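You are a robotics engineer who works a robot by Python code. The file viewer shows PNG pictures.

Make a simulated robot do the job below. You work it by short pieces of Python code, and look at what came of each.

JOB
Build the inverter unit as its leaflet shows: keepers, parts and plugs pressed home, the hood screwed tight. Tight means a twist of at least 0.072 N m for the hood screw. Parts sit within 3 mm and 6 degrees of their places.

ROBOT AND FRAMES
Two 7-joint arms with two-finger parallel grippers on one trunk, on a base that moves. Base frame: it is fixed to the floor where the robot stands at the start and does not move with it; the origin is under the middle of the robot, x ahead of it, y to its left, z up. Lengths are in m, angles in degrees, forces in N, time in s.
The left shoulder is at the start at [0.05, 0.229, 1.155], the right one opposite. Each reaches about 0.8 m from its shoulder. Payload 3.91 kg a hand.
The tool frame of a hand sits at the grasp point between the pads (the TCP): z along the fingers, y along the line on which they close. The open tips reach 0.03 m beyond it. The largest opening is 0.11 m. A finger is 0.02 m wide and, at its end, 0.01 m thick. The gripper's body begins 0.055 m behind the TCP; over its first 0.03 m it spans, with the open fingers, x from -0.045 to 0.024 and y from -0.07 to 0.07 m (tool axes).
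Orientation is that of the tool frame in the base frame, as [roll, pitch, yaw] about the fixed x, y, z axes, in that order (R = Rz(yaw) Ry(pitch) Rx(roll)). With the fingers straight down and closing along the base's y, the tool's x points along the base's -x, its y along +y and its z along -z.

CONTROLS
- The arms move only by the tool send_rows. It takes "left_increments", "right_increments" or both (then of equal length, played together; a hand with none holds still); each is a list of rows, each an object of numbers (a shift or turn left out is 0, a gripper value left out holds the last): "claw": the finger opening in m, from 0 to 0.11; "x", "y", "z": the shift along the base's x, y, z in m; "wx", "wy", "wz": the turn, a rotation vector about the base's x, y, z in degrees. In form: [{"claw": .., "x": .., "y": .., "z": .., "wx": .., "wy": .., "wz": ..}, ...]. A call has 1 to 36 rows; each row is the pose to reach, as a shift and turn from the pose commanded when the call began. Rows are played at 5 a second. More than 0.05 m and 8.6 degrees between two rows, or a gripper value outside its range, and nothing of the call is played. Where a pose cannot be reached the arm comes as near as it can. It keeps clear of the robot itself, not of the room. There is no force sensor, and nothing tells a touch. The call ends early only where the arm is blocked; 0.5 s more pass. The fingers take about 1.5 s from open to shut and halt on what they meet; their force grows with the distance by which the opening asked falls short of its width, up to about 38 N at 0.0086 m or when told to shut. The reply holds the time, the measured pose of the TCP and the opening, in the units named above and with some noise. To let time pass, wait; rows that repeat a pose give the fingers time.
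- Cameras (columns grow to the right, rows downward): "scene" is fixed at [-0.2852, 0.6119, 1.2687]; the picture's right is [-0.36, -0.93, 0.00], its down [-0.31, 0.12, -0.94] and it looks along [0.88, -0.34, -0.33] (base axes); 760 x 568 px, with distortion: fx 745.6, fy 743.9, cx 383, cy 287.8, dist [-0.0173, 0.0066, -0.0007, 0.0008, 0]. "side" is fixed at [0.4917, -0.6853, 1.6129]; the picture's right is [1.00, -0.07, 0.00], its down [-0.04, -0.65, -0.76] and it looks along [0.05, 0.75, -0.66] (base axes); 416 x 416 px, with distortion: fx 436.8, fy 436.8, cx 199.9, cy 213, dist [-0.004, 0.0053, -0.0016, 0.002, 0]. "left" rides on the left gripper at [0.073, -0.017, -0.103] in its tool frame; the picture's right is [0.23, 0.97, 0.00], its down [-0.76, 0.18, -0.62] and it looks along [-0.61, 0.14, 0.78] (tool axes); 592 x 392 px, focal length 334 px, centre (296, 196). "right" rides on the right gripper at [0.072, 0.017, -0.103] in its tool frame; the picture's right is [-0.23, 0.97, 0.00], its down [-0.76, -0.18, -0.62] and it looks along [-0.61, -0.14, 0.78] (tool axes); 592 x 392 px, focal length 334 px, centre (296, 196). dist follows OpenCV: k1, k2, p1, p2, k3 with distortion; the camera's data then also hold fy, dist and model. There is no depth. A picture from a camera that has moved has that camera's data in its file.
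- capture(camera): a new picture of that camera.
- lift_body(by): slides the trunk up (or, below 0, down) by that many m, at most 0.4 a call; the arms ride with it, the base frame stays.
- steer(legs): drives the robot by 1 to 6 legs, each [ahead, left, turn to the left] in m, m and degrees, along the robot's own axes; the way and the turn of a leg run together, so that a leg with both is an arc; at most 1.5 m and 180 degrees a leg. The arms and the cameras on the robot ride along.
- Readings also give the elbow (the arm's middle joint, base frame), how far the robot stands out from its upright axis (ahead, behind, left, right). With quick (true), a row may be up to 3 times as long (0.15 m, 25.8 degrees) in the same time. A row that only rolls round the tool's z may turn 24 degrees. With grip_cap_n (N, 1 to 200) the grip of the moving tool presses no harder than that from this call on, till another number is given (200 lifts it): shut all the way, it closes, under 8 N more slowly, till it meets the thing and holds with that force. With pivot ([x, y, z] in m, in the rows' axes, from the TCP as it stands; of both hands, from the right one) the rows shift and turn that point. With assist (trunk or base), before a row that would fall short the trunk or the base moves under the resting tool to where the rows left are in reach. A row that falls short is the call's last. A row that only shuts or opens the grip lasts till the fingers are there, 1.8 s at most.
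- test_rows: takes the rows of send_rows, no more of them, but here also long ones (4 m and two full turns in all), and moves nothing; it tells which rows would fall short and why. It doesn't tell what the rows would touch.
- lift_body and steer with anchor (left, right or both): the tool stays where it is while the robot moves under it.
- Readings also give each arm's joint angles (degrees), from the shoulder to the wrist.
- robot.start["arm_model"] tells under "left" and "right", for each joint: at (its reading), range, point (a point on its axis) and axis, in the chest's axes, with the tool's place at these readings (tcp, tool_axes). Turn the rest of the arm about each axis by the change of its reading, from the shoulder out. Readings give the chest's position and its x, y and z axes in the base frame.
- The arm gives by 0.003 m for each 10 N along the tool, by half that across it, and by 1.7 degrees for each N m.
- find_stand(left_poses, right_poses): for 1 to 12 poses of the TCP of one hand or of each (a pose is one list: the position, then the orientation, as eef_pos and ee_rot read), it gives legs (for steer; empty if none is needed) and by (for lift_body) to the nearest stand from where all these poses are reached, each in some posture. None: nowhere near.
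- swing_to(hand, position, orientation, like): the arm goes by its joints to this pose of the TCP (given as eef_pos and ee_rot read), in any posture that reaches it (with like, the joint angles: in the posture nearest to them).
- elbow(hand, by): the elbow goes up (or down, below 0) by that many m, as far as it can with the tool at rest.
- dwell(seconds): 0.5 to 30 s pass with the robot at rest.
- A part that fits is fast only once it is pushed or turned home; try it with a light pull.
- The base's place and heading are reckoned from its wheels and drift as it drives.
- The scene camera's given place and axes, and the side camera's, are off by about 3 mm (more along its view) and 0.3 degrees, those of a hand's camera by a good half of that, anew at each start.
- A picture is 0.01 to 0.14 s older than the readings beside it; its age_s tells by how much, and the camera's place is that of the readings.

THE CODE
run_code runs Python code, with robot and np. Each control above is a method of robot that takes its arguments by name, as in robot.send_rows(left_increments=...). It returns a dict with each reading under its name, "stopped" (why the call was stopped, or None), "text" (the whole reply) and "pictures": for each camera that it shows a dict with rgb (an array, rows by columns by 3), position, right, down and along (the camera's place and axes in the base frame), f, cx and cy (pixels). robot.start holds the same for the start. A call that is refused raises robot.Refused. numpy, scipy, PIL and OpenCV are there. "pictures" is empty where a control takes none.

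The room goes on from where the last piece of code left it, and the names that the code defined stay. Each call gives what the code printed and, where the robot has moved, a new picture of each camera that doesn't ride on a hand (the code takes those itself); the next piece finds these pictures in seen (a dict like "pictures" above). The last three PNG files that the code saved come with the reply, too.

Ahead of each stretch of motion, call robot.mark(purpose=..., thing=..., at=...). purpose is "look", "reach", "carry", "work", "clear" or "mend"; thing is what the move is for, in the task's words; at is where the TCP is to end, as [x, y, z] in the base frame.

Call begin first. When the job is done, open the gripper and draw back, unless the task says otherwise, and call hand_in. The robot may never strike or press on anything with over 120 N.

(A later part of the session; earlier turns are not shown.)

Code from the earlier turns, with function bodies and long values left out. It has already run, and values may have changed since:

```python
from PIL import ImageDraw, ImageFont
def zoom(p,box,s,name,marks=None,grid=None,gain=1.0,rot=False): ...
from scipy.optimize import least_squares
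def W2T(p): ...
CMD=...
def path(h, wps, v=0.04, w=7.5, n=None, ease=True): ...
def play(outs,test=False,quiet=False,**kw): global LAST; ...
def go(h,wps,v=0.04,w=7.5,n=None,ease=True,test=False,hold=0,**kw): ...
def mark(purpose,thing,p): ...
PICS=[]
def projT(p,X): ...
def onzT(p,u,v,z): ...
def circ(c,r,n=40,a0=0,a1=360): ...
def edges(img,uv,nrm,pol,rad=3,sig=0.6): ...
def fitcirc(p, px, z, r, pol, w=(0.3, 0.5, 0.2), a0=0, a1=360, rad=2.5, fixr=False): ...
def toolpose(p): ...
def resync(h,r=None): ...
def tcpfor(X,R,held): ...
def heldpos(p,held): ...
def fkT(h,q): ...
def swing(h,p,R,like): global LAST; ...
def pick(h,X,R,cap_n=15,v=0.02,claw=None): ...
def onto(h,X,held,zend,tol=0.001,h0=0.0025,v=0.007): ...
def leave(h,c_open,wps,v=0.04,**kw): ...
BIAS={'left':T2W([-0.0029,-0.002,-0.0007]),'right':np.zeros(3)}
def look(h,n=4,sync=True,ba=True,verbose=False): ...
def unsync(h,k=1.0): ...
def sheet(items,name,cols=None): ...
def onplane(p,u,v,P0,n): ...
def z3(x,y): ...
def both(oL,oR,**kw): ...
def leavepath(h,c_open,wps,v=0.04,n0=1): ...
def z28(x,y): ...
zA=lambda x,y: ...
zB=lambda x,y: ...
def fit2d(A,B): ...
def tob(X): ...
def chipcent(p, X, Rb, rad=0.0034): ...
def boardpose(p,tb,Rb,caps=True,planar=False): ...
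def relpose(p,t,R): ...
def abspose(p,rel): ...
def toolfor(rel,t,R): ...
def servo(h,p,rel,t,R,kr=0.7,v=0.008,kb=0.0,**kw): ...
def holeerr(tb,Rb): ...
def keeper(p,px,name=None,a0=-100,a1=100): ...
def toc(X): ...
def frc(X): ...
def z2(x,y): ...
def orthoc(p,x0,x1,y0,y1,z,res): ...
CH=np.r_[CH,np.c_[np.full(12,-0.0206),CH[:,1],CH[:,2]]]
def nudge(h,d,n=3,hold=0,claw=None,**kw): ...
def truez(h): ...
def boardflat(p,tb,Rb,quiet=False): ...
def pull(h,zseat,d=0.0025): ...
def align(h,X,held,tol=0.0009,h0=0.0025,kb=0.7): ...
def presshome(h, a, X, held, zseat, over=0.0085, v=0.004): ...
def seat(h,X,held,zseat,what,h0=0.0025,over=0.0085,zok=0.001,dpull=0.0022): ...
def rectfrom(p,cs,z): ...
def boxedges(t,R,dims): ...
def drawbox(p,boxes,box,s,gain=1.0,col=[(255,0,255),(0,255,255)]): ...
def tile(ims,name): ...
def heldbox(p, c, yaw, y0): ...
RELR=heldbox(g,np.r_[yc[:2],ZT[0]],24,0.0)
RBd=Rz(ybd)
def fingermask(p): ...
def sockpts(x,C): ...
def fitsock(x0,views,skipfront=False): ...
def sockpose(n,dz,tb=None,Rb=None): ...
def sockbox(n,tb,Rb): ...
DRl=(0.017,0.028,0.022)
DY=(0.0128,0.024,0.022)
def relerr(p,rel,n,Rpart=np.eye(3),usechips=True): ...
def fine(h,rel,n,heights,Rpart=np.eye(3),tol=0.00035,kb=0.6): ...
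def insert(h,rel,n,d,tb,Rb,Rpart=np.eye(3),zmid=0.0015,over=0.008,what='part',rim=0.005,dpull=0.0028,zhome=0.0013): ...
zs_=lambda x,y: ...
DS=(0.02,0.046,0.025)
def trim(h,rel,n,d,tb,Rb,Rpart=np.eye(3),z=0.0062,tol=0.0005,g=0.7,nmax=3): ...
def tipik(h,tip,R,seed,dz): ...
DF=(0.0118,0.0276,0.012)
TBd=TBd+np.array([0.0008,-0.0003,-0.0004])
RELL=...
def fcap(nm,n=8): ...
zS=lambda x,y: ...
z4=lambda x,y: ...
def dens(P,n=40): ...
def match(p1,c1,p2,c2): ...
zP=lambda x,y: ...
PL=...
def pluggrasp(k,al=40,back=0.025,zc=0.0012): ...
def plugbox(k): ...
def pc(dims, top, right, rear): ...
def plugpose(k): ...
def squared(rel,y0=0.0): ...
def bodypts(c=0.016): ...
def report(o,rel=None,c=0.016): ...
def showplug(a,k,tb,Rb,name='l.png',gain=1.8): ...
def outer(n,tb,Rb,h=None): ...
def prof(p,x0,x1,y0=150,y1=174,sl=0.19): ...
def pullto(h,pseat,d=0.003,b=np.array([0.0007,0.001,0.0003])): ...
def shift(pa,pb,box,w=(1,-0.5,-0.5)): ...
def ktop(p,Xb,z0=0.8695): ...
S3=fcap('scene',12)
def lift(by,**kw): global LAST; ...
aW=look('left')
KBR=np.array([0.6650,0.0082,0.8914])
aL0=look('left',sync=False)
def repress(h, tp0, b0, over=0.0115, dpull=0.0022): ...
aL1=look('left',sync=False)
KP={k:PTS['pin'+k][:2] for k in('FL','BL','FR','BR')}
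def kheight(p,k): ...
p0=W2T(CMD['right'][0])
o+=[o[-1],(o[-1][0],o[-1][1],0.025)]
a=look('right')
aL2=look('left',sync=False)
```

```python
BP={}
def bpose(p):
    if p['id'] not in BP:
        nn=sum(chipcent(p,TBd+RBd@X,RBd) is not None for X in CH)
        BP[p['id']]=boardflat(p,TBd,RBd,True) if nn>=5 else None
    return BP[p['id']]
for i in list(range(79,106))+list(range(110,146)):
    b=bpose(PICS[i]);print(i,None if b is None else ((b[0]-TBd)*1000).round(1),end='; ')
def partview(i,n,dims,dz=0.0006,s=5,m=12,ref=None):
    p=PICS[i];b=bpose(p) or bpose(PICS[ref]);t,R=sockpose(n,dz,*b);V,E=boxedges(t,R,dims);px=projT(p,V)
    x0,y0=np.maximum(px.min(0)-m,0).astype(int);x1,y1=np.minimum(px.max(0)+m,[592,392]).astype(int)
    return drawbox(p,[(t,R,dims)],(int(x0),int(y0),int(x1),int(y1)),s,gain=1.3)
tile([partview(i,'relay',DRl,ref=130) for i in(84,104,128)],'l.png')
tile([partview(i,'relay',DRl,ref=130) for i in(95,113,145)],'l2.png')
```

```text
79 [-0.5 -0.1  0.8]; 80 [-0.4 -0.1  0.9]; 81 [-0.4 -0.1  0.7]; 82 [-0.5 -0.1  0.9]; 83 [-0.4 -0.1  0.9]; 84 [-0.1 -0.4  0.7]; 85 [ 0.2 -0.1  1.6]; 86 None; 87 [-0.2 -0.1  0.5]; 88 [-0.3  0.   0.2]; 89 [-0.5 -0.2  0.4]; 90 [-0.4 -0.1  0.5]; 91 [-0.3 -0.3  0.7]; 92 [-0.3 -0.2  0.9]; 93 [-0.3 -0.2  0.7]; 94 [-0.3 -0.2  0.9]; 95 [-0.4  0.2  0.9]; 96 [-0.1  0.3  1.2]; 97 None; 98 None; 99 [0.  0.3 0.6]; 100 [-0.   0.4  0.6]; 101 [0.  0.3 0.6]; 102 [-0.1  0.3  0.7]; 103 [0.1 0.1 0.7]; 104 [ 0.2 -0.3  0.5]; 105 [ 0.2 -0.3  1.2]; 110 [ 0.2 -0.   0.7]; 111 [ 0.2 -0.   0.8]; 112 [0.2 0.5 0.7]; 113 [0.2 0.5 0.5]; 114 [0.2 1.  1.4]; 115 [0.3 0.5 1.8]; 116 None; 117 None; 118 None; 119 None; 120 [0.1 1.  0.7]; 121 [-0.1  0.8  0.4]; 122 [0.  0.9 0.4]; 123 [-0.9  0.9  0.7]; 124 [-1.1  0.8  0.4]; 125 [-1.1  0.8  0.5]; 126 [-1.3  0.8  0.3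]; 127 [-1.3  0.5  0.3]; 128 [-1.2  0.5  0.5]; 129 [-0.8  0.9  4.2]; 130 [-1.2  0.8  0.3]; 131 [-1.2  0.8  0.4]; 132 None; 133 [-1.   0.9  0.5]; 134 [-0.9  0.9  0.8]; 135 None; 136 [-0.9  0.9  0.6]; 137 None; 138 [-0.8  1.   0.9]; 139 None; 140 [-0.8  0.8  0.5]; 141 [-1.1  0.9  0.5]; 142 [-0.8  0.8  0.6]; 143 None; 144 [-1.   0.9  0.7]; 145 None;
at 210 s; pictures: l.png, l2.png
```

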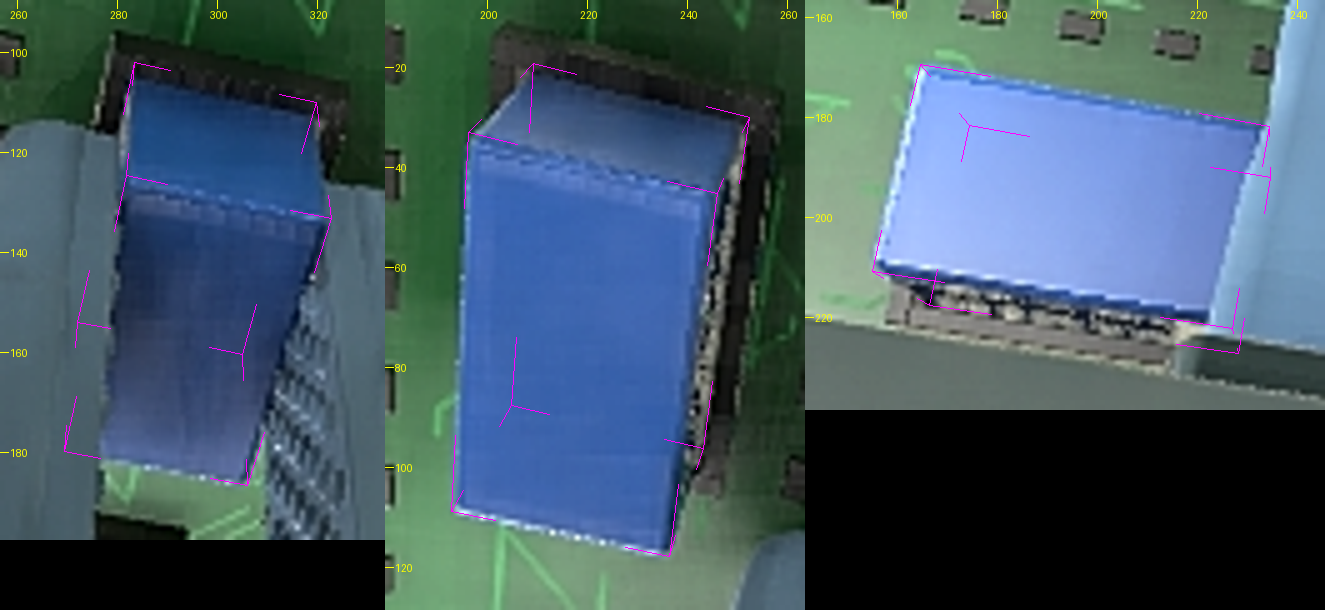

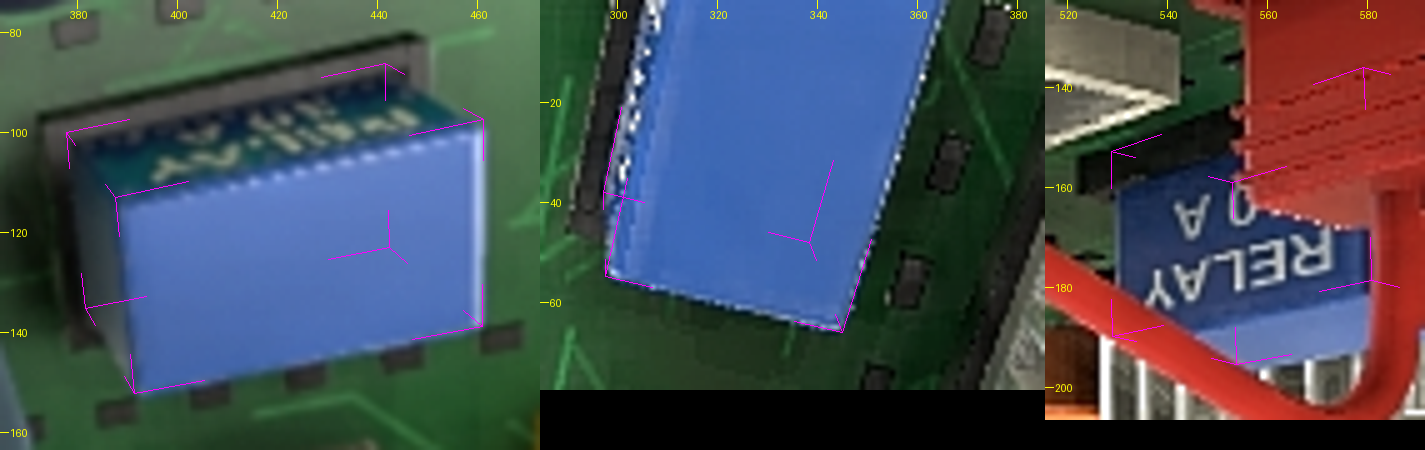

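```python
tile([partview(i,'cap',DY,ref=130,s=5.5) for i in(95,99,131)],'l.png')
tile([partview(i,'sink',DS,ref=130,s=3.3,m=8) for i in(104,113,133)],'l2.png')
tile([partview(i,'fuse',(0.0118,0.0276,0.0205),ref=130,s=4.2,m=8) for i in(113,130,144)],'r.png')
```

```text
Traceback (most recent call last):
  File "code148", line 1, in <module>
    tile([partview(i,'cap',DY,ref=130,s=5.5) for i in(95,99,131)],'l.png')
          ~~~~~~~~^^^^^^^^^^^^^^^^^^^^^^^^^^
  File "code147", line 12, in partview
    return drawbox(p,[(t,R,dims)],(int(x0),int(y0),int(x1),int(y1)),s,gain=1.3)
  File "code77", line 8, in drawbox
    im=zoom(p,box,s,'tmp.jpg',gain=gain);d=ImageDraw.Draw(im)
  File "code2", line 39, in zoom
    im=Image.fromarray(a).crop(box).resize((int((x1-x0)*s),int((y1-y0)*s)),Image.BICUBIC)
       ~~~~~~~~~~~~~~~~~~~~~~~^^^^^
ValueError: Coordinate 'lower' is less than 'upper'
at 210 s; pictures: none, as the robot has not moved
```

```python
tile([partview(i,'cap',DY,ref=130,s=5.5) for i in(95,120,131)],'l.png')
tile([partview(i,'sink',DS,ref=130,s=3.3,m=8) for i in(104,113,133)],'l2.png')
tile([partview(i,'fuse',(0.0118,0.0276,0.012),ref=130,s=4,m=16) for i in(113,130,144)],'r.png')
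```

```text
at 210 s; pictures: l.png, l2.png, r.png
```

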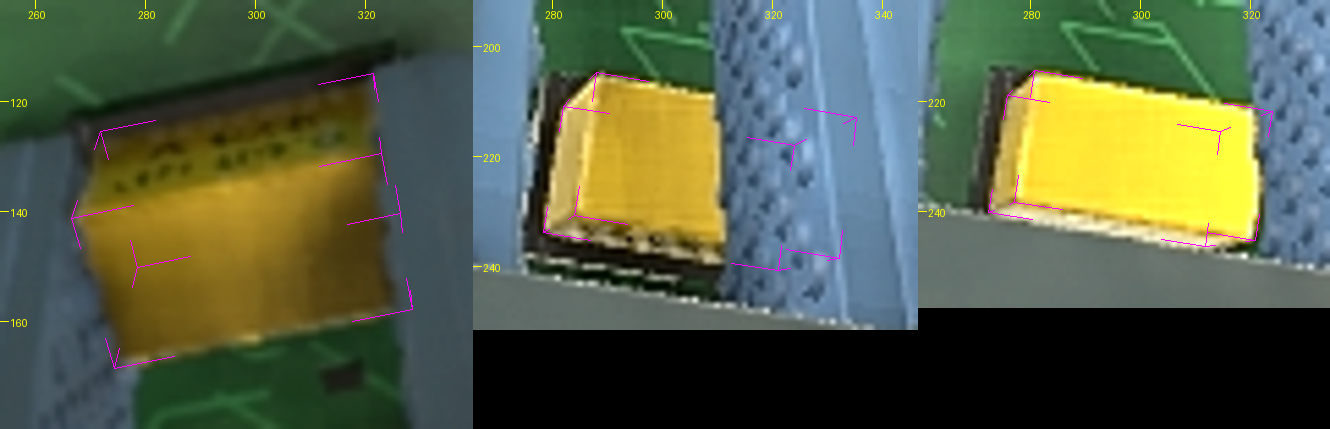

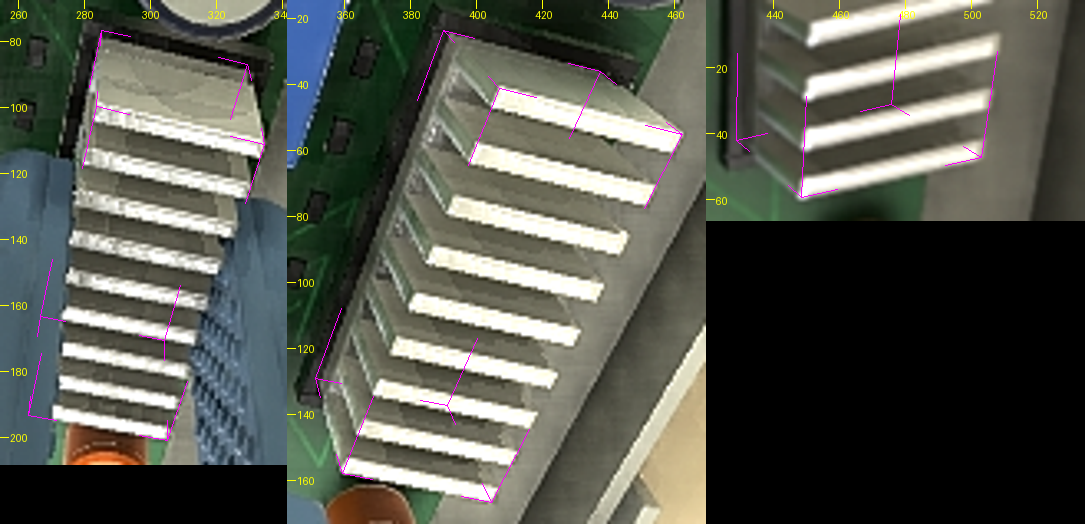

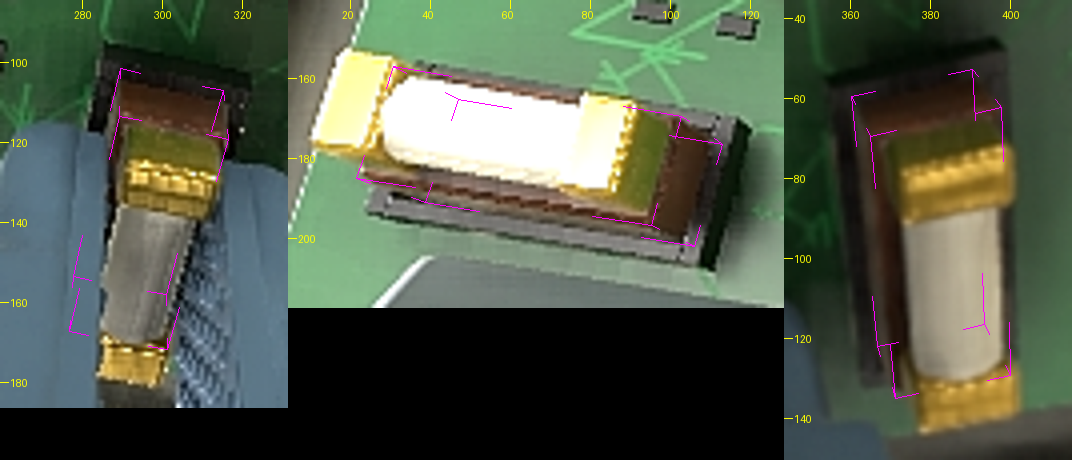

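```python
sheet([(PICS[113],(275,90,325,190),8,dict(gain=1.6)),(PICS[144],(350,40,410,150),7,dict(gain=1.6)),(PICS[133],(345,25,405,125),7,dict(gain=1.6))],'r.png')
sheet([(PICS[130],(5,145,125,215),9,dict(gain=0.9)),(PICS[117],(485,142,592,215),9,dict(gain=1.3))],'l.png',cols=1)
```

```text
at 210 s; pictures: r.png, l.png
```

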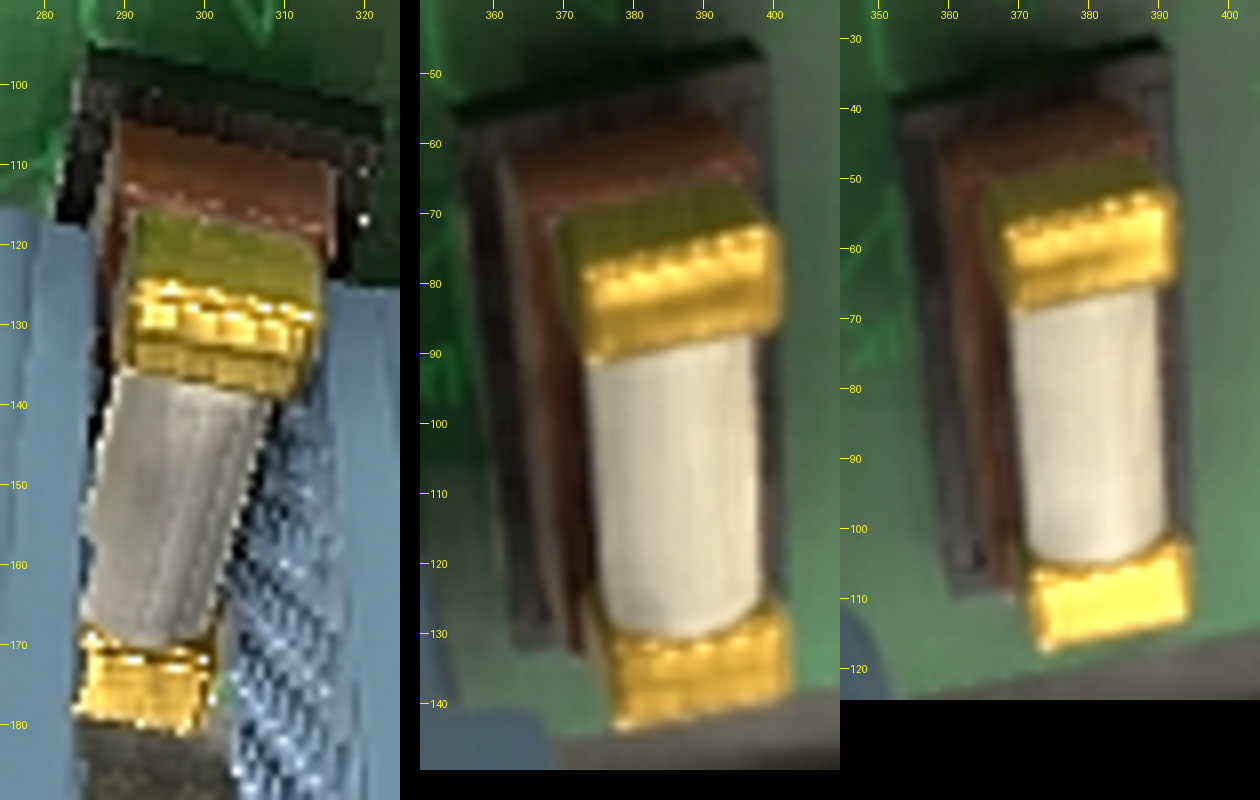

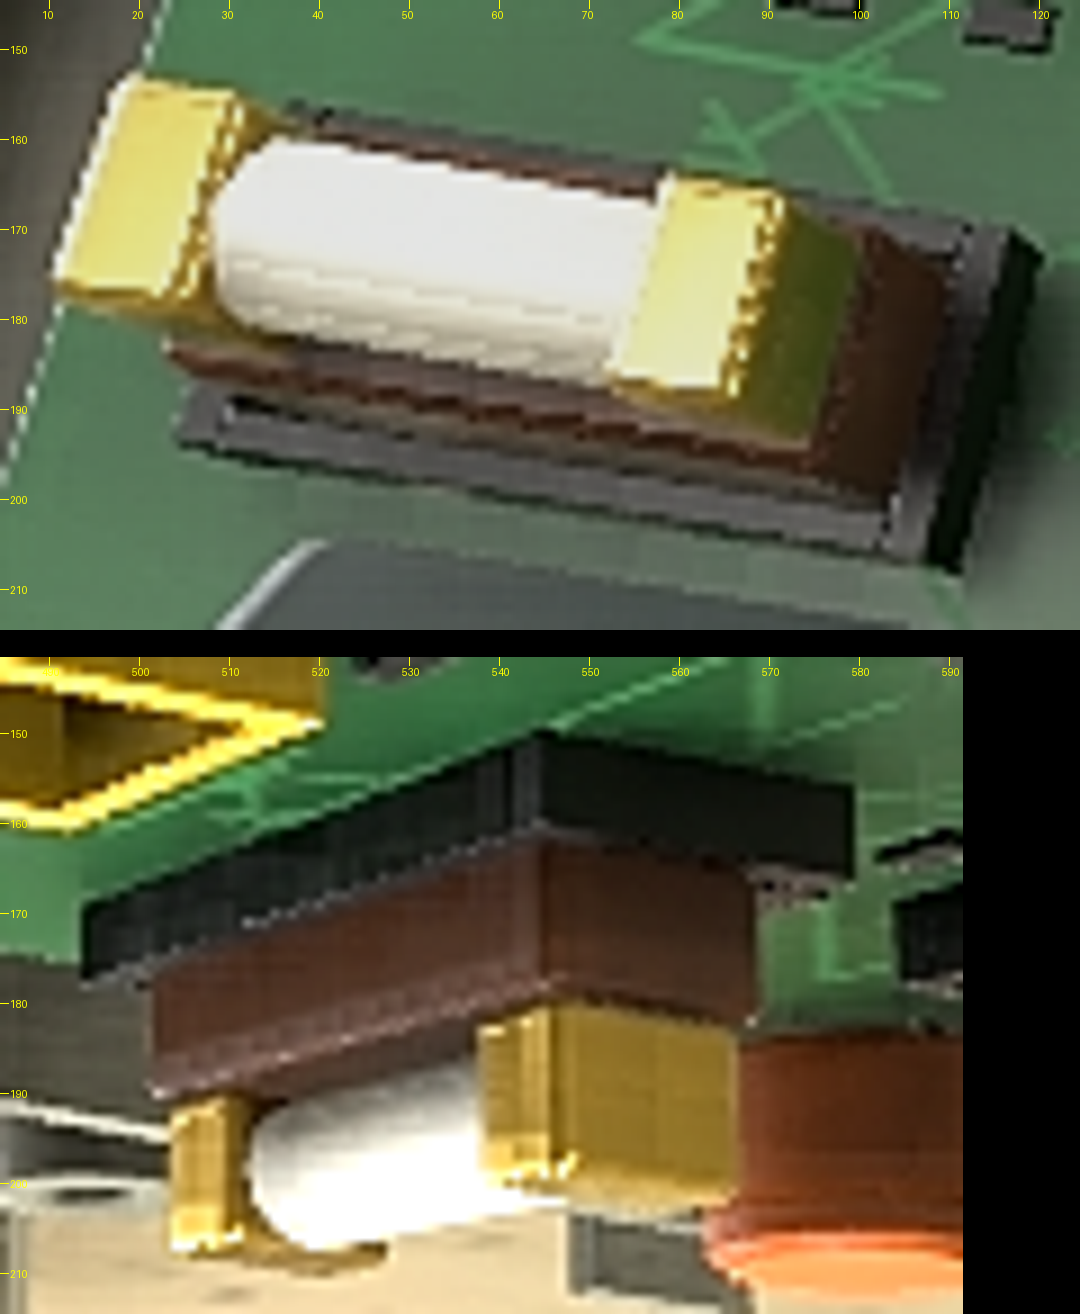

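```python
def pb(i,X):
    b=bpose(PICS[i]);return projT(PICS[i],b[0]+b[1]@X)[0]
F={'farL':{144:(377.2,143.9),130:(18.7,152.5),133:(373.9,117.6),113:(283.5,178.5)},'farR':{144:(402.8,138.4),130:(10.3,176.7),133:(394.4,112.9),113:(299.1,180.9)},
   'nearL':{144:(373.4,91.8),130:(78.4,163.6),133:(369,69),113:(289.75,136)},'nearR':{144:(401.1,85.9),130:(72.3,186.5),133:(392.3,64.3),113:(311,139.1)}}
for k,o_ in F.items():
    s=least_squares(lambda x:np.concatenate([pb(i,x)-px for i,px in o_.items() if i!=113]),[0,-0.06,0.021],x_scale=1e-3)
    print(k,(s.x*1000).round(2),'res',s.fun.round(1),'113: predicted-observed',(pb(113,s.x)-o_[113]).round(2),'1 mm up =',(pb(113,s.x+[0,0,0.001])-pb(113,s.x)).round(2))
```

```text
farL [ -5.72 -66.96  21.74] res [ 0.5 -0.  -0.4  0.  -0.9 -0.5] 113: predicted-observed [-5.05 -0.69] 1 mm up = [-0.08  1.33]
farR [  3.87 -66.91  21.66] res [-0.3  0.5  0.1  0.1  0.3 -0.5] 113: predicted-observed [0.42 0.52] 1 mm up = [0.03 1.34]
nearL [ -5.58 -45.54  21.44] res [ 0.2  0.2  0.5  0.  -0.   0.3] 113: predicted-observed [-0.85 -0.39] 1 mm up = [-0.03  1.21]
nearR [  3.78 -45.24  22.07] res [-0.3  0.2 -0.2  0.   0.2 -0.4] 113: predicted-observed [0.51 1.11] 1 mm up = [0.1  1.23]
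at 210 s; pictures: none, as the robot has not moved
```

```python
def edgev(i,v0,z,us,fn,pol,rad=3.0,axis=1):
    p=PICS[i];b=bpose(p)
    Xb=np.array([[u,v0,z] if axis==1 else [v0,u,z] for u in us]);e_=np.eye(3)[axis];tg_=np.eye(3)[1-axis]
    P_=lambda X:projT(p,b[0]+X@b[1].T)
    px=P_(Xb);tg=P_(Xb+tg_*1e-3)-px;nr=np.c_[tg[:,1],-tg[:,0]];nr/=np.linalg.norm(nr,axis=1)[:,None];nr*=np.sign((nr*(P_(Xb+e_*1e-3)-px)).sum(1))[:,None]
    if px.min()<4: return None
    e,st=edges(fn(p['rgb'].astype(float)),px,nr,pol,rad)
    Q=np.array([b[1].T@(onzT(p,*x,b[0][2]+z)-b[0]) for x in e]);C=b[1].T@(W2T(p['position'])-b[0])
    return np.median(Q[:,axis])*1000,(v0-C[axis])/(C[2]-z),np.std(Q[:,axis])*1000
yb=lambda f:(f[...,0]+f[...,1])/2-f[...,2]
us=np.linspace(-0.003,0.002,9)
for i in [111,112,113,114]+list(range(120,132))+[133,134,136,138,140,141,142,144]:
    e1=edgev(i,-0.0669,0.0217,us,yb,1);e2=edgev(i,-0.0453,0.0217,us,yb,1)
    if e1 and e2: print(i,'far %.2f (sl %.2f sd %.2f)'%e1,'near %.2f (sl %.2f sd %.2f)'%e2)
```

```text
111 far -67.79 (sl -0.68 sd 0.71) near -45.67 (sl -0.51 sd 0.10)
112 far -67.12 (sl -0.71 sd 0.06) near -45.35 (sl -0.54 sd 0.03)
113 far -66.85 (sl -0.72 sd 0.04) near -45.21 (sl -0.54 sd 0.02)
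114 far -66.90 (sl -0.72 sd 0.05) near -45.21 (sl -0.54 sd 0.05)
120 far -66.58 (sl -0.54 sd 0.05) near -45.30 (sl -0.41 sd 0.40)
121 far -66.72 (sl -0.60 sd 0.03) near -45.26 (sl -0.45 sd 0.07)
122 far -66.61 (sl -0.61 sd 0.01) near -45.15 (sl -0.46 sd 0.07)
123 far -66.54 (sl -0.61 sd 0.04) near -45.19 (sl -0.46 sd 0.10)
124 far -66.64 (sl -0.60 sd 0.04) near -45.22 (sl -0.45 sd 0.09)
125 far -66.68 (sl -0.60 sd 0.04) near -45.22 (sl -0.45 sd 0.21)
126 far -66.65 (sl -0.61 sd 0.03) near -45.19 (sl -0.46 sd 0.08)
127 far -66.69 (sl -0.63 sd 0.01) near -45.16 (sl -0.47 sd 0.05)
128 far -66.63 (sl -0.63 sd 0.03) near -45.12 (sl -0.48 sd 0.06)
129 far -66.46 (sl -0.64 sd 0.03) near -44.69 (sl -0.48 sd 0.54)
130 far -66.69 (sl -0.64 sd 0.04) near -45.16 (sl -0.48 sd 0.06)
131 far -66.59 (sl -0.49 sd 0.07) near -45.72 (sl -0.37 sd 0.25)
133 far -67.05 (sl -0.52 sd 0.02) near -45.34 (sl -0.36 sd 0.01)
134 far -66.90 (sl -0.61 sd 0.04) near -45.26 (sl -0.43 sd 0.03)
136 far -66.95 (sl -0.60 sd 0.02) near -45.26 (sl -0.42 sd 0.04)
138 far -67.00 (sl -0.54 sd 0.02) near -45.34 (sl -0.38 sd 0.02)
140 far -66.95 (sl -0.59 sd 0.03) near -45.26 (sl -0.41 sd 0.05)
141 far -66.99 (sl -0.63 sd 0.03) near -45.19 (sl -0.44 sd 0.04)
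142 far -66.95 (sl -0.62 sd 0.04) near -45.26 (sl -0.44 sd 0.03)
144 far -66.85 (sl -0.62 sd 0.03) near -45.23 (sl -0.43 sd 0.04)
at 210 s; pictures: none, as the robot has not moved
```

```python
vs=np.linspace(0.044,0.051,9);lum=lambda f:f[...,0]
for i in [94,95,96]+list(range(120,132)):
    e1=edgev(i,-0.0062,0.0226,vs,lum,1,axis=0,rad=2.5);e2=edgev(i,0.0066,0.0226,vs,lum,-1,axis=0,rad=2.5)
    if e1 and e2: print(i,'front %.2f (sl %.2f sd %.2f)'%e1,'back %.2f (sl %.2f sd %.2f)'%e2)
def scenekeep(S,k,z=0.8695):
    return projT(S,circ(np.r_[KP[k],z],0.007,24,0,360))
def drawpts(p,pts,box,s,gain=1.4):
    im=zoom(p,box,s,'tmp.jpg',gain=gain,grid=0);d=ImageDraw.Draw(im)
    for q in pts: X=(q[0]-box[0]+0.5)*s;Y=(q[1]-box[1]+0.5)*s;d.ellipse([X-1,Y-1,X+1,Y+1],fill=(0,255,255))
    return im
ims=[]
for k in KP:
    q=scenekeep(S3,k);c=q.mean(0).round().astype(int);ims.append(drawpts(S3,q,(c[0]-9,c[1]-7,c[0]+9,c[1]+14),16))
tile(ims,'s.png')
t_,R_=sockpose('cap',0.0006,*bpose(PICS[130]));t2_,R2_=sockpose('relay',0.0006,*bpose(PICS[130]))
S4=fcap('scene',12)
drawbox(S4,[(t_,R_,DY),(t2_,R2_,DRl)],(335,325,400,368),16,gain=1.4).save('s2.png')
```

```text
94 front -6.34 (sl -0.42 sd 0.08) back 7.20 (sl -0.33 sd 0.26)
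95 front -6.39 (sl -0.42 sd 0.07) back 6.98 (sl -0.32 sd 0.27)
96 front -6.25 (sl -0.42 sd 0.07) back 7.11 (sl -0.33 sd 0.19)
120 front -6.05 (sl -0.18 sd 0.07) back 6.74 (sl -0.10 sd 0.42)
121 front -6.11 (sl -0.18 sd 0.26) back 6.95 (sl -0.10 sd 0.44)
122 front -6.07 (sl -0.20 sd 0.52) back 7.12 (sl -0.11 sd 0.61)
123 front -5.93 (sl -0.19 sd 0.33) back 7.38 (sl -0.10 sd 0.42)
124 front -6.06 (sl -0.18 sd 0.37) back 6.82 (sl -0.09 sd 0.34)
125 front -6.02 (sl -0.18 sd 0.36) back 6.60 (sl -0.09 sd 0.43)
126 front -6.07 (sl -0.19 sd 0.57) back 7.07 (sl -0.10 sd 0.57)
127 front -6.11 (sl -0.20 sd 0.42) back 7.23 (sl -0.11 sd 0.66)
128 front -6.07 (sl -0.20 sd 0.39) back 7.31 (sl -0.11 sd 0.67)
129 front -6.16 (sl -0.18 sd 0.44) back 7.01 (sl -0.09 sd 0.15)
130 front -6.07 (sl -0.21 sd 0.54) back 7.14 (sl -0.12 sd 0.61)
131 front -6.20 (sl -0.14 sd 0.05) back 6.23 (sl -0.07 sd 0.71)
at 210 s; pictures: s.png, s2.png
```

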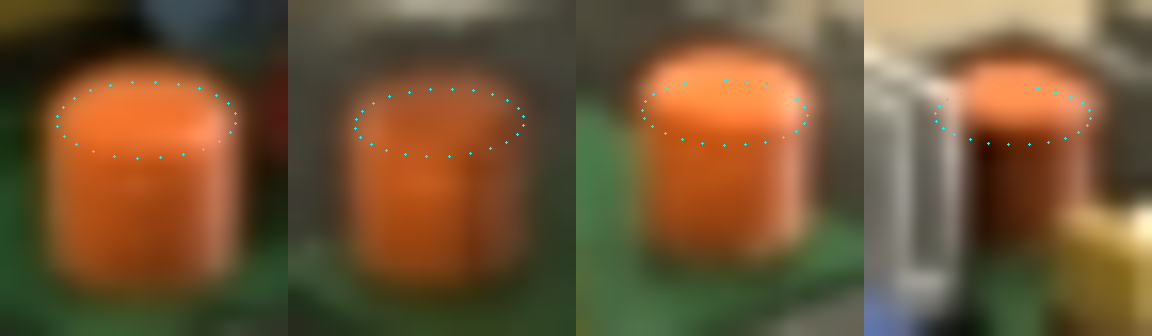

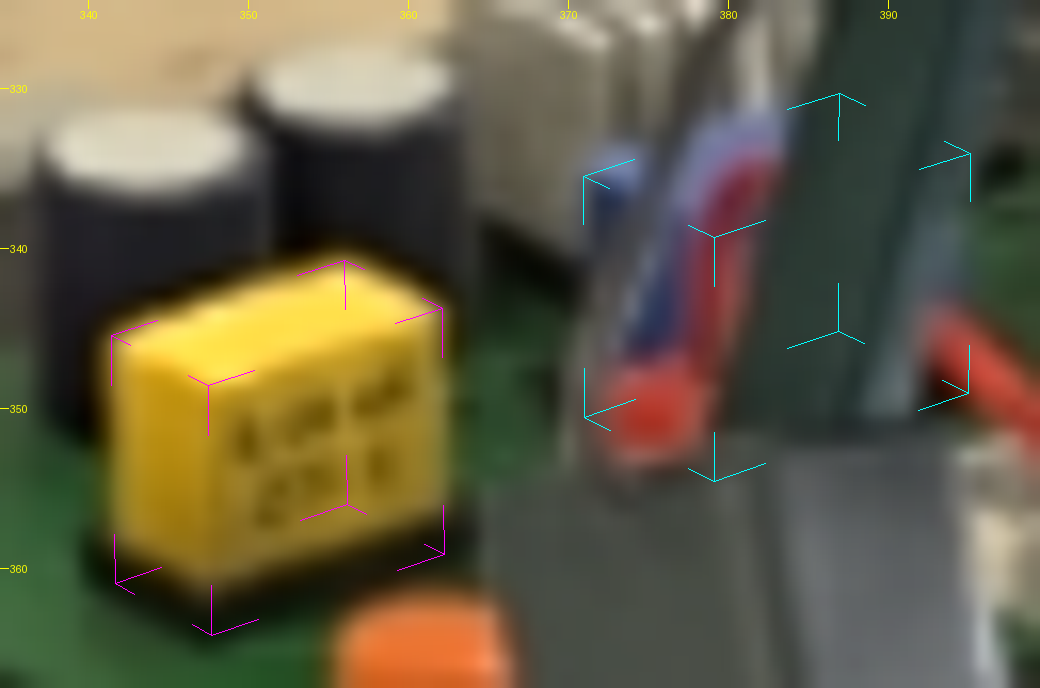

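```python
unsync('right');p0=W2T(CMD['right'][0])
mark('mend','back-right keeper',KBR)
go('right',[([p0[0],p0[1],0.912],None,None),([0.625,0.006,0.924],None,None),([0.6645,0.0082,0.915],None,None),([0.6655,0.0082,0.906],None,None)],v=0.025)
a=look('right');print({k:kheight(a,k) for k in KP})
zoom(a,(150,40,450,220),3.5,'r.png')
```

```text
right t=211.7 meas(T)=[0.6635 0.0069 0.9053] cmd(T)=[0.6655 0.0082 0.906 ] err_mm=[-2.  -1.3 -0.7] rot_err=[-0.1  0.2  0.1] grip=0.0247 q=[77.7, 8.1, -107.8, 86.4, -101.3, 70.2, -7.6] chestz=1.2721
pic 146 right specks (32, 31, array([0.6, 0.5])) tool(T) [0.6644 0.0072 0.9054] -cmd [-1.1 -1.  -0.6] bias [-1.1 -1.  -0.6] rot-cmd [-0.05  0.27  0.1 ] ZT 0.8398
{'FL': None, 'BL': None, 'FR': (np.float64(870.1), 0.85, 0.3, 0.34), 'BR': (np.float64(870.2), 0.53, 0.3, 0.11)}
at 212 s; pictures: scene, side, r.png
```

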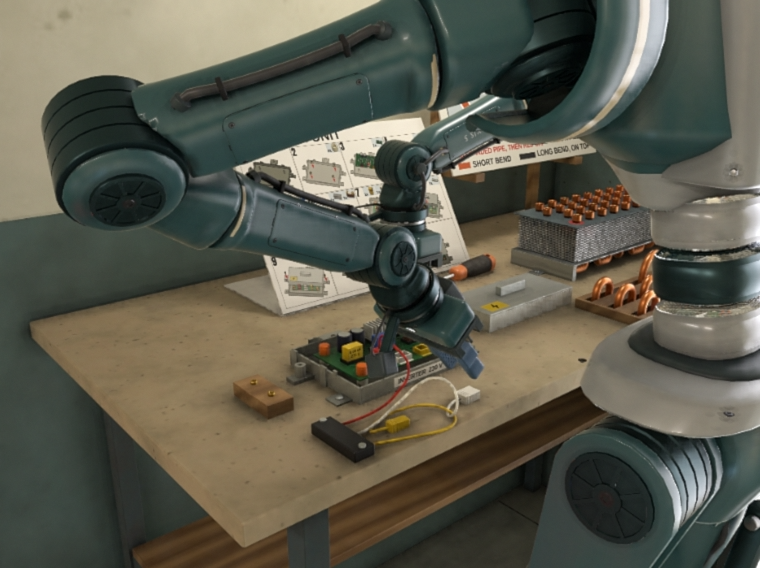

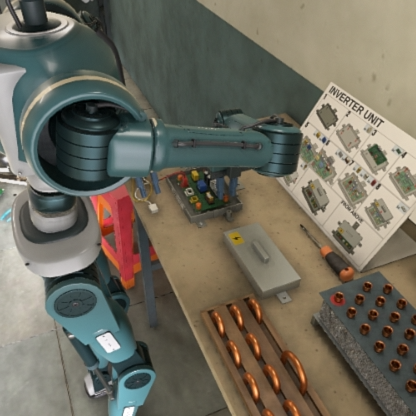

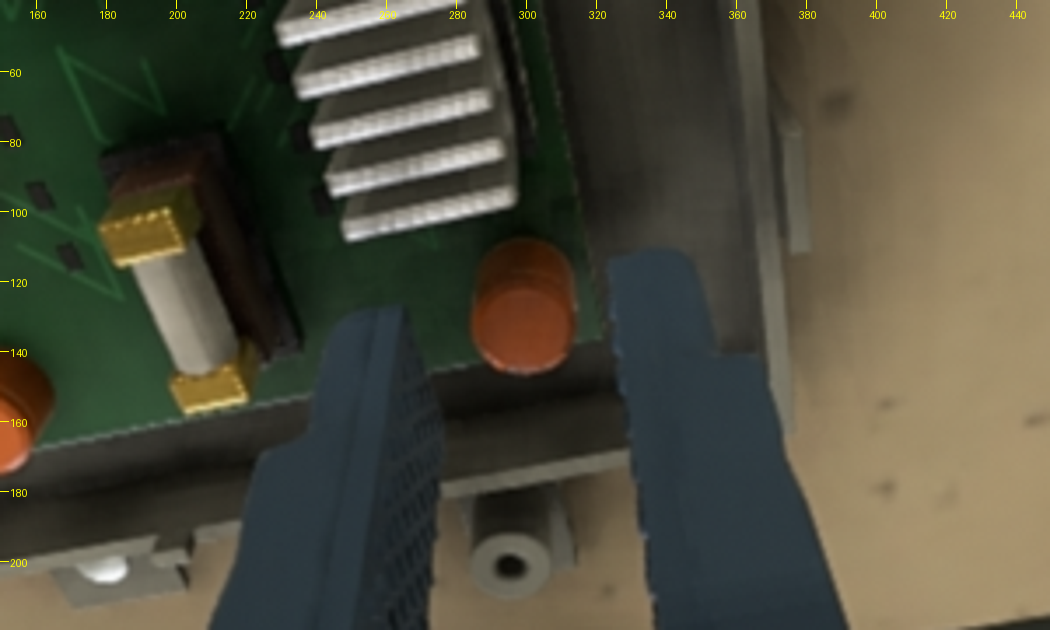

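```python
aL3=look('left',sync=False)
pick('right',[0.6650,0.0082,0.8922],None,cap_n=38,v=0.012)
a=look('right');tp0=toolpose(a)[0];b0=W2T(BIAS['right']).copy();print(kheight(a,'BR'))
unsync('right');nudge('right',[0,0,0.013],n=3)
a=look('right');print('lift',((toolpose(a)[0]-tp0)*1000).round(1))
def repress(h,tp0,b0,over=0.011,dpull=0.0016):
    unsync(h);T0=tp0-b0
    go(h,[(T0+[0,0,0.0045],None,None)],n=3,ease=False,quiet=True)
    a=look(h);dz=toolpose(a)[0][2]-tp0[2];print('height',round(dz*1000,1))
    if dz>0.007: print('caught on the pin');return a,False
    bz=BIAS[h][2]
    unsync(h);go(h,[(T0-[0,0,over+0.001],None,None)],n=5,ease=False,hold=1)
    a=look(h);zs=toolpose(a)[0][2];print('pressed: height',round((zs-tp0[2])*1000,1))
    unsync(h);go(h,[([T0[0],T0[1],zs+dpull],None,None)],n=4,ease=False)
    a=look(h);rose=toolpose(a)[0][2]-zs;print('rose',round(rose*1000,2));return a,bool(rose<0.0007)
a,ok=repress('right',tp0,b0);print(ok,kheight(a,'BR'))
aL4=look('left',sync=False)
sheet([(q,(405,150,540,220),4.5,dict(gain=1.3)) for q in (aW,aL2,aL3,aL4)],'l.png',cols=2)
```

```text
pic 147 left specks (3, 3, array([ 0.2, -0.8])) tool(T) [0.4777 0.092  0.9077] -cmd [ 0.2 -0.8 -0.1] bias [0.2 1.1 1.3] rot-cmd [ 0.31 -0.03  0.14] ZT 0.8398
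right t=213.1 meas(T)=[0.6646 0.0074 0.8935] cmd(T)=[0.665  0.0082 0.8922] err_mm=[-0.4 -0.8  1.3] rot_err=[-0.1  0.2 -0. ] grip=0.0126 q=[76.5, 7.4, -108.4, 84.5, -102.0, 69.2, -8.3] chestz=1.2721
pic 148 right specks (30, 28, array([ 0.1, -0.1])) tool(T) [0.6658 0.0081 0.8934] -cmd [ 0.8 -0.1  1.2] bias [-0.3 -1.1  0.6] rot-cmd [-0.08  0.32  0.05] ZT 0.8398
(np.float64(870.3), 0.59, 0.7, 0.19)
right t=214.1 meas(T)=[0.6659 0.0088 0.9082] cmd(T)=[0.6661 0.0092 0.9058] err_mm=[-0.2 -0.4  2.4] rot_err=[-0.1  0.1 -0. ] grip=0.0125 q=[77.8, 7.8, -107.5, 85.9, -101.1, 70.4, -7.8] chestz=1.2721
pic 149 right specks (34, 34, array([0.1, 0.6])) tool(T) [0.6663 0.0087 0.907 ] -cmd [ 0.2 -0.5  1.2] bias [ 0.2 -0.5  1.2] rot-cmd [-0.08  0.2   0.08] ZT 0.8398
lift [ 0.5  0.6 13.6]
pic 150 right specks (31, 29, array([0.1, 0.6])) tool(T) [0.6659 0.009  0.8993] -cmd [-0.2 -0.2  2. ] bias [-0.2 -0.2  2. ] rot-cmd [-0.15  0.3  -0.02] ZT 0.8398
height 5.9
right t=216.2 meas(T)=[0.665  0.0078 0.8916] cmd(T)=[0.6661 0.0092 0.8808] err_mm=[-1.2 -1.4 10.8] rot_err=[-0.2 -0.1  0. ] grip=0.0125 q=[76.1, 7.1, -108.4, 84.1, -102.5, 69.2, -8.2] chestz=1.2723
pic 151 right specks (26, 26, array([-0.3, -0.1])) tool(T) [0.6652 0.0083 0.892 ] -cmd [-1.  -0.9 11.2] bias [-1.  -0.9 11.2] rot-cmd [-0.2  -0.12  0.02] ZT 0.8398
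pressed: height -1.4
right t=217.2 meas(T)=[0.6651 0.0078 0.8916] cmd(T)=[0.6661 0.0092 0.8936] err_mm=[-1.1 -1.4 -2. ] rot_err=[-0.1  0.  -0.1] grip=0.0125 q=[76.3, 7.5, -108.4, 84.8, -102.5, 69.2, -7.9] chestz=1.2727
pic 152 right specks (26, 26, array([0., 0.])) tool(T) [0.6652 0.0082 0.8921] -cmd [-0.9 -1.  -1.6] bias [-0.9 -1.  -1.6] rot-cmd [-0.05  0.08  0.04] ZT 0.8398
rose 0.04
True (np.float64(869.2), 0.59, 0.1, 0.25)
pic 153 left specks (3, 3, array([0.4, 0.5])) tool(T) [0.4777 0.0922 0.9081] -cmd [ 0.2 -0.5  0.2] bias [0.2 1.4 1.6] rot-cmd [ 0.34 -0.03  0.12] ZT 0.8398
at 217 s; pictures: scene, side, l.png
```

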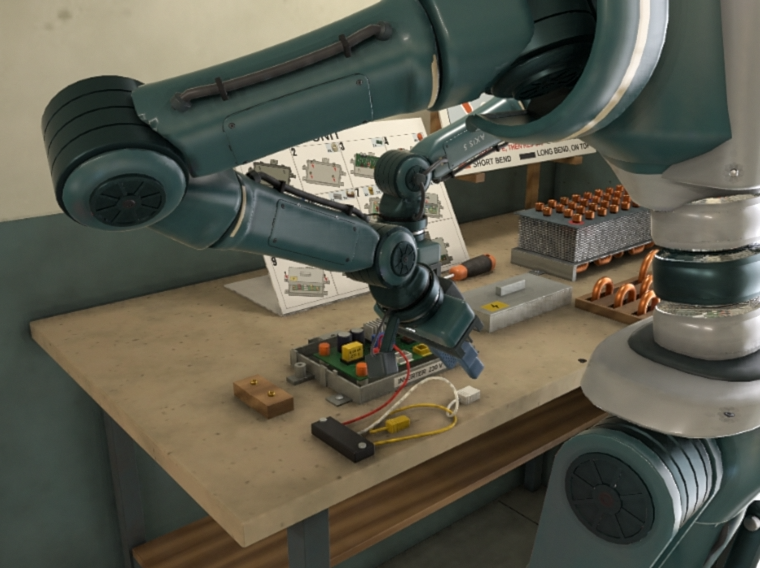

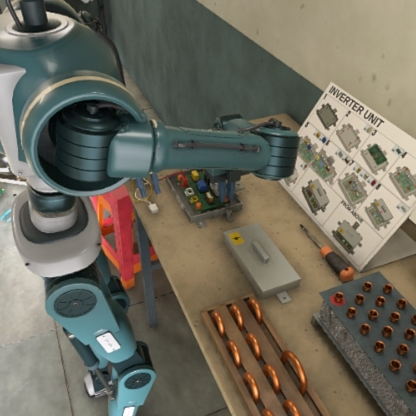

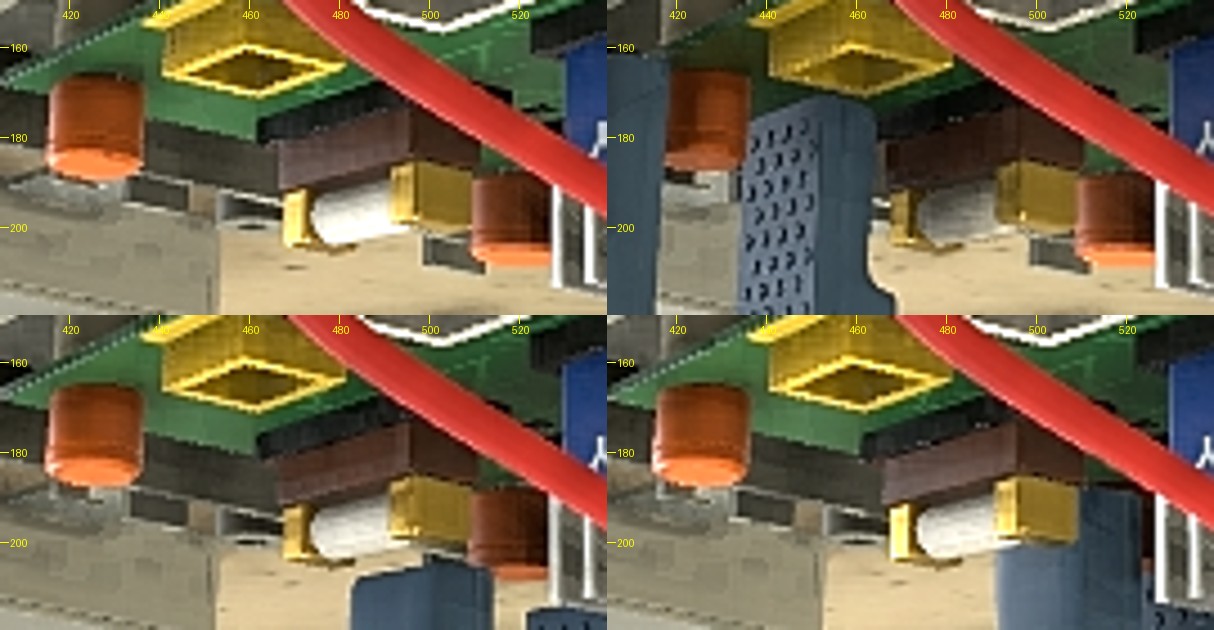

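```python
mark('clear','back-right keeper',[0.65,-0.2,0.95])
unsync('right');p0=W2T(CMD['right'][0])
o=path('right',[([p0[0],p0[1],0.8905],None,None)],n=2,ease=False);o+=[o[-1],(o[-1][0],o[-1][1],0.025)]
play({'right':o})
a=look('right',sync=False);print({k:kheight(a,k) for k in KP})
go('right',[([p0[0],p0[1]-0.001,0.916],None,None),([0.660,-0.04,0.94],None,0.028),([0.65,-0.19,0.945],None,0.032)],v=0.04)
aH2=look('right');aL5=look('left',sync=False)
sheet([(q,(405,150,540,220),4.5,dict(gain=1.3)) for q in (aW,aL5)],'l.png',cols=2)
zoom(aH2,(0,0,592,392),2,'r.png')
```

```text
right t=218.9 meas(T)=[0.6654 0.0084 0.8908] cmd(T)=[0.6661 0.0092 0.8905] err_mm=[-0.7 -0.8  0.3] rot_err=[-0.3  0.1  0.1] grip=0.0246 q=[76.1, 7.1, -108.5, 84.2, -102.5, 69.2, -7.9] chestz=1.273
pic 154 right specks (25, 25, array([-0.2,  0.3])) tool(T) [0.6655 0.009  0.8903] -cmd [-0.6 -0.2 -0.2] bias [-0.6 -0.2 -0.2] rot-cmd [-0.24  0.09 -0.02] ZT 0.8398
{'FL': None, 'BL': None, 'FR': (np.float64(870.2), 0.97, 0.3, 0.45), 'BR': (np.float64(869.1), 0.61, 0.1, 0.16)}
right t=221.2 meas(T)=[ 0.6484 -0.1906  0.9472] cmd(T)=[ 0.65  -0.19   0.945] err_mm=[-1.6 -0.6  2.2] rot_err=[ 0.  -0.1  0.1] grip=0.0313 q=[86.8, 44.2, -112.4, 112.9, -102.4, 68.4, -18.2] chestz=1.2713
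pic 155 right specks (62, 59, array([-0. ,  0.3])) tool(T) [ 0.6482 -0.1897  0.9464] -cmd [-1.8  0.3  1.4] bias [-1.8  0.3  1.4] rot-cmd [-0.06 -0.03  0.1 ] ZT 0.8398
pic 156 left specks (4, 4, array([0.3, 0.5])) tool(T) [0.4775 0.0925 0.9082] -cmd [-0.  -0.2  0.3] bias [0.  1.7 1.7] rot-cmd [ 0.35 -0.05  0.11] ZT 0.8398
at 221 s; pictures: scene, side, l.png, r.png
```

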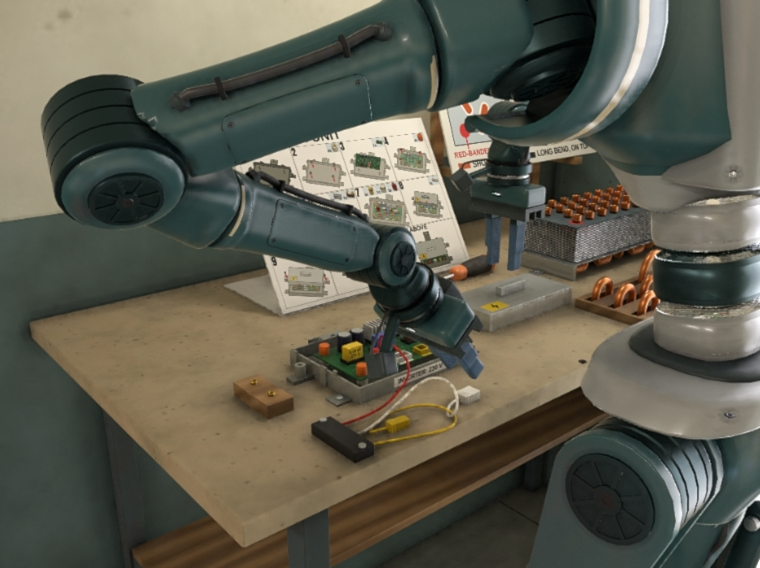

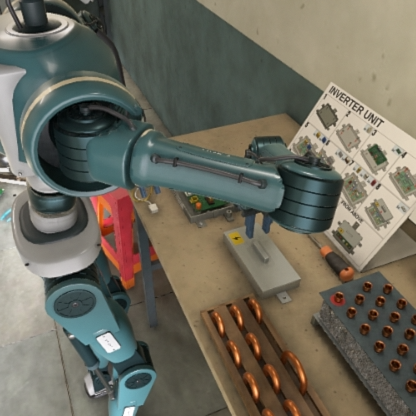

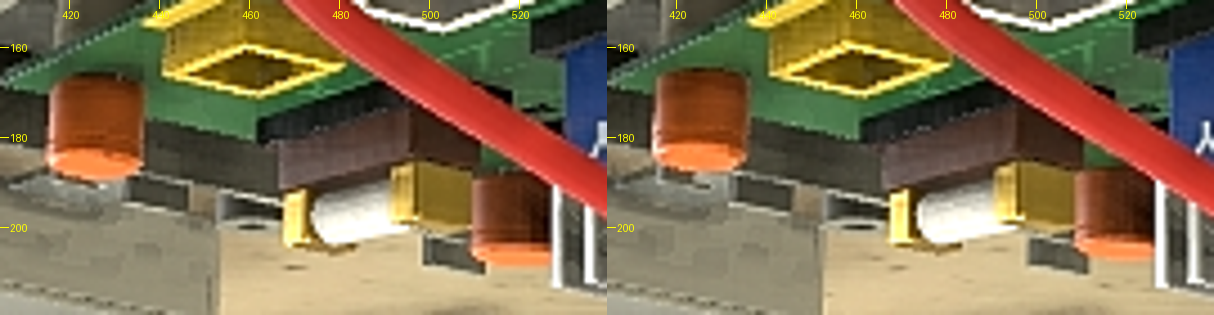

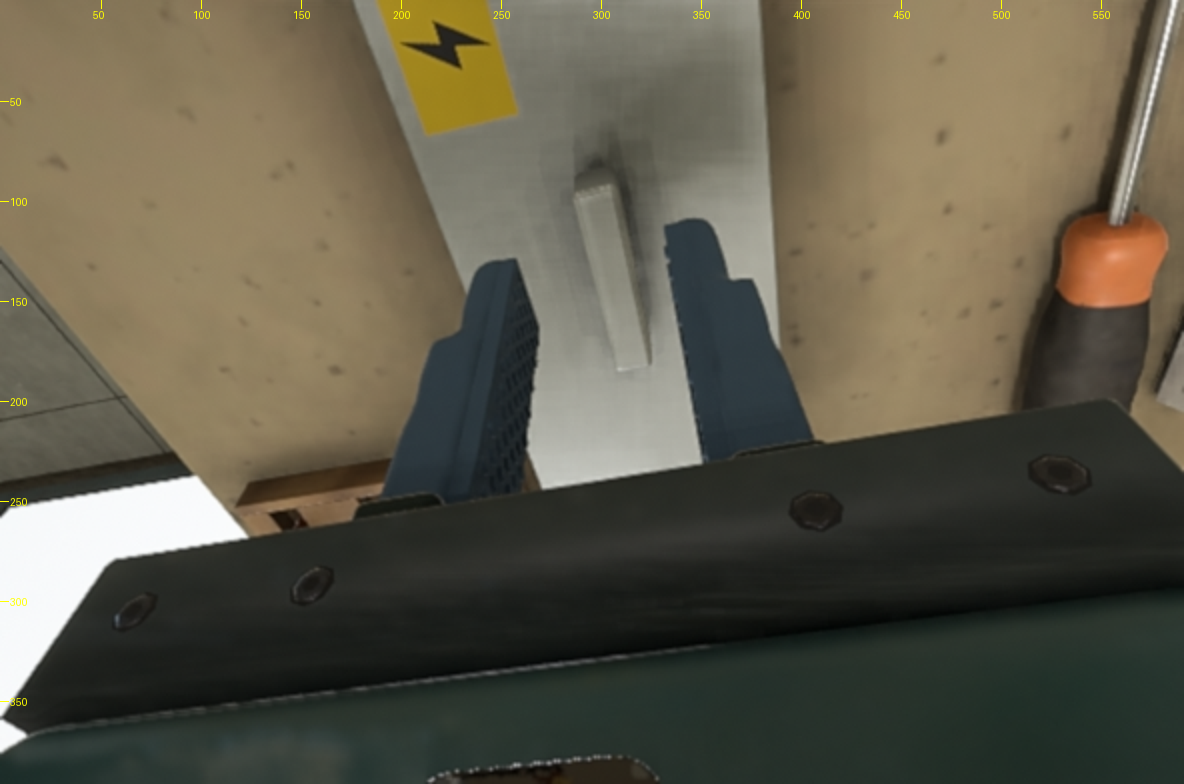

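```python
red=lambda f:f[...,0]-f[...,1]
for i in (127,128,129,130,131):
    vs=np.r_[np.linspace(0.0315,0.034,5)];e1=edgev(i,-0.0425,0.0253,vs,red,1,axis=0,rad=2.5)
    e2=edgev(i,-0.0319,0.0253,np.linspace(0.033,0.042,9),lambda f:f[...,0],-1,axis=0,rad=2.5)
    e3=edgev(i,0.0448,0.0253,np.linspace(-0.041,-0.037,5),red,-1,axis=1,rad=2.5)
    print(i,'front %.2f (sl %.2f sd %.2f)'%e1,'back %.2f (sl %.2f sd %.2f)'%e2,'left %.2f (sl %.2f sd %.2f)'%e3)
b=bpose(PICS[130])
drawbox(aL5,[(*sockpose('red',0.0002,*b),PL['red']['dims']),outer('red',*b,h=0.007),outer('white',*b,h=0.007)],(470,70,592,185),8,gain=1.3).save('l.png')
drawbox(aL5,[plugbox('white')],(270,25,345,105),9).save('l2.png')
drawbox(PICS[133],[plugbox('white')],(20,0,110,85),8).save('r.png')
```

```text
127 front -42.59 (sl -0.47 sd 0.03) back -32.13 (sl -0.40 sd 0.12) left 45.33 (sl 0.18 sd 0.02)
128 front -42.41 (sl -0.48 sd 0.02) back -32.04 (sl -0.40 sd 0.10) left 45.29 (sl 0.18 sd 0.04)
129 front -42.41 (sl -0.46 sd 0.03) back -32.26 (sl -0.38 sd 0.12) left 44.93 (sl 0.18 sd 0.03)
130 front -42.22 (sl -0.49 sd 0.02) back -31.76 (sl -0.41 sd 0.10) left 45.29 (sl 0.18 sd 0.03)
131 front -42.50 (sl -0.36 sd 0.04) back -32.12 (sl -0.29 sd 0.68) left 45.41 (sl 0.14 sd 0.09)
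at 221 s; pictures: l.png, l2.png, r.png
```

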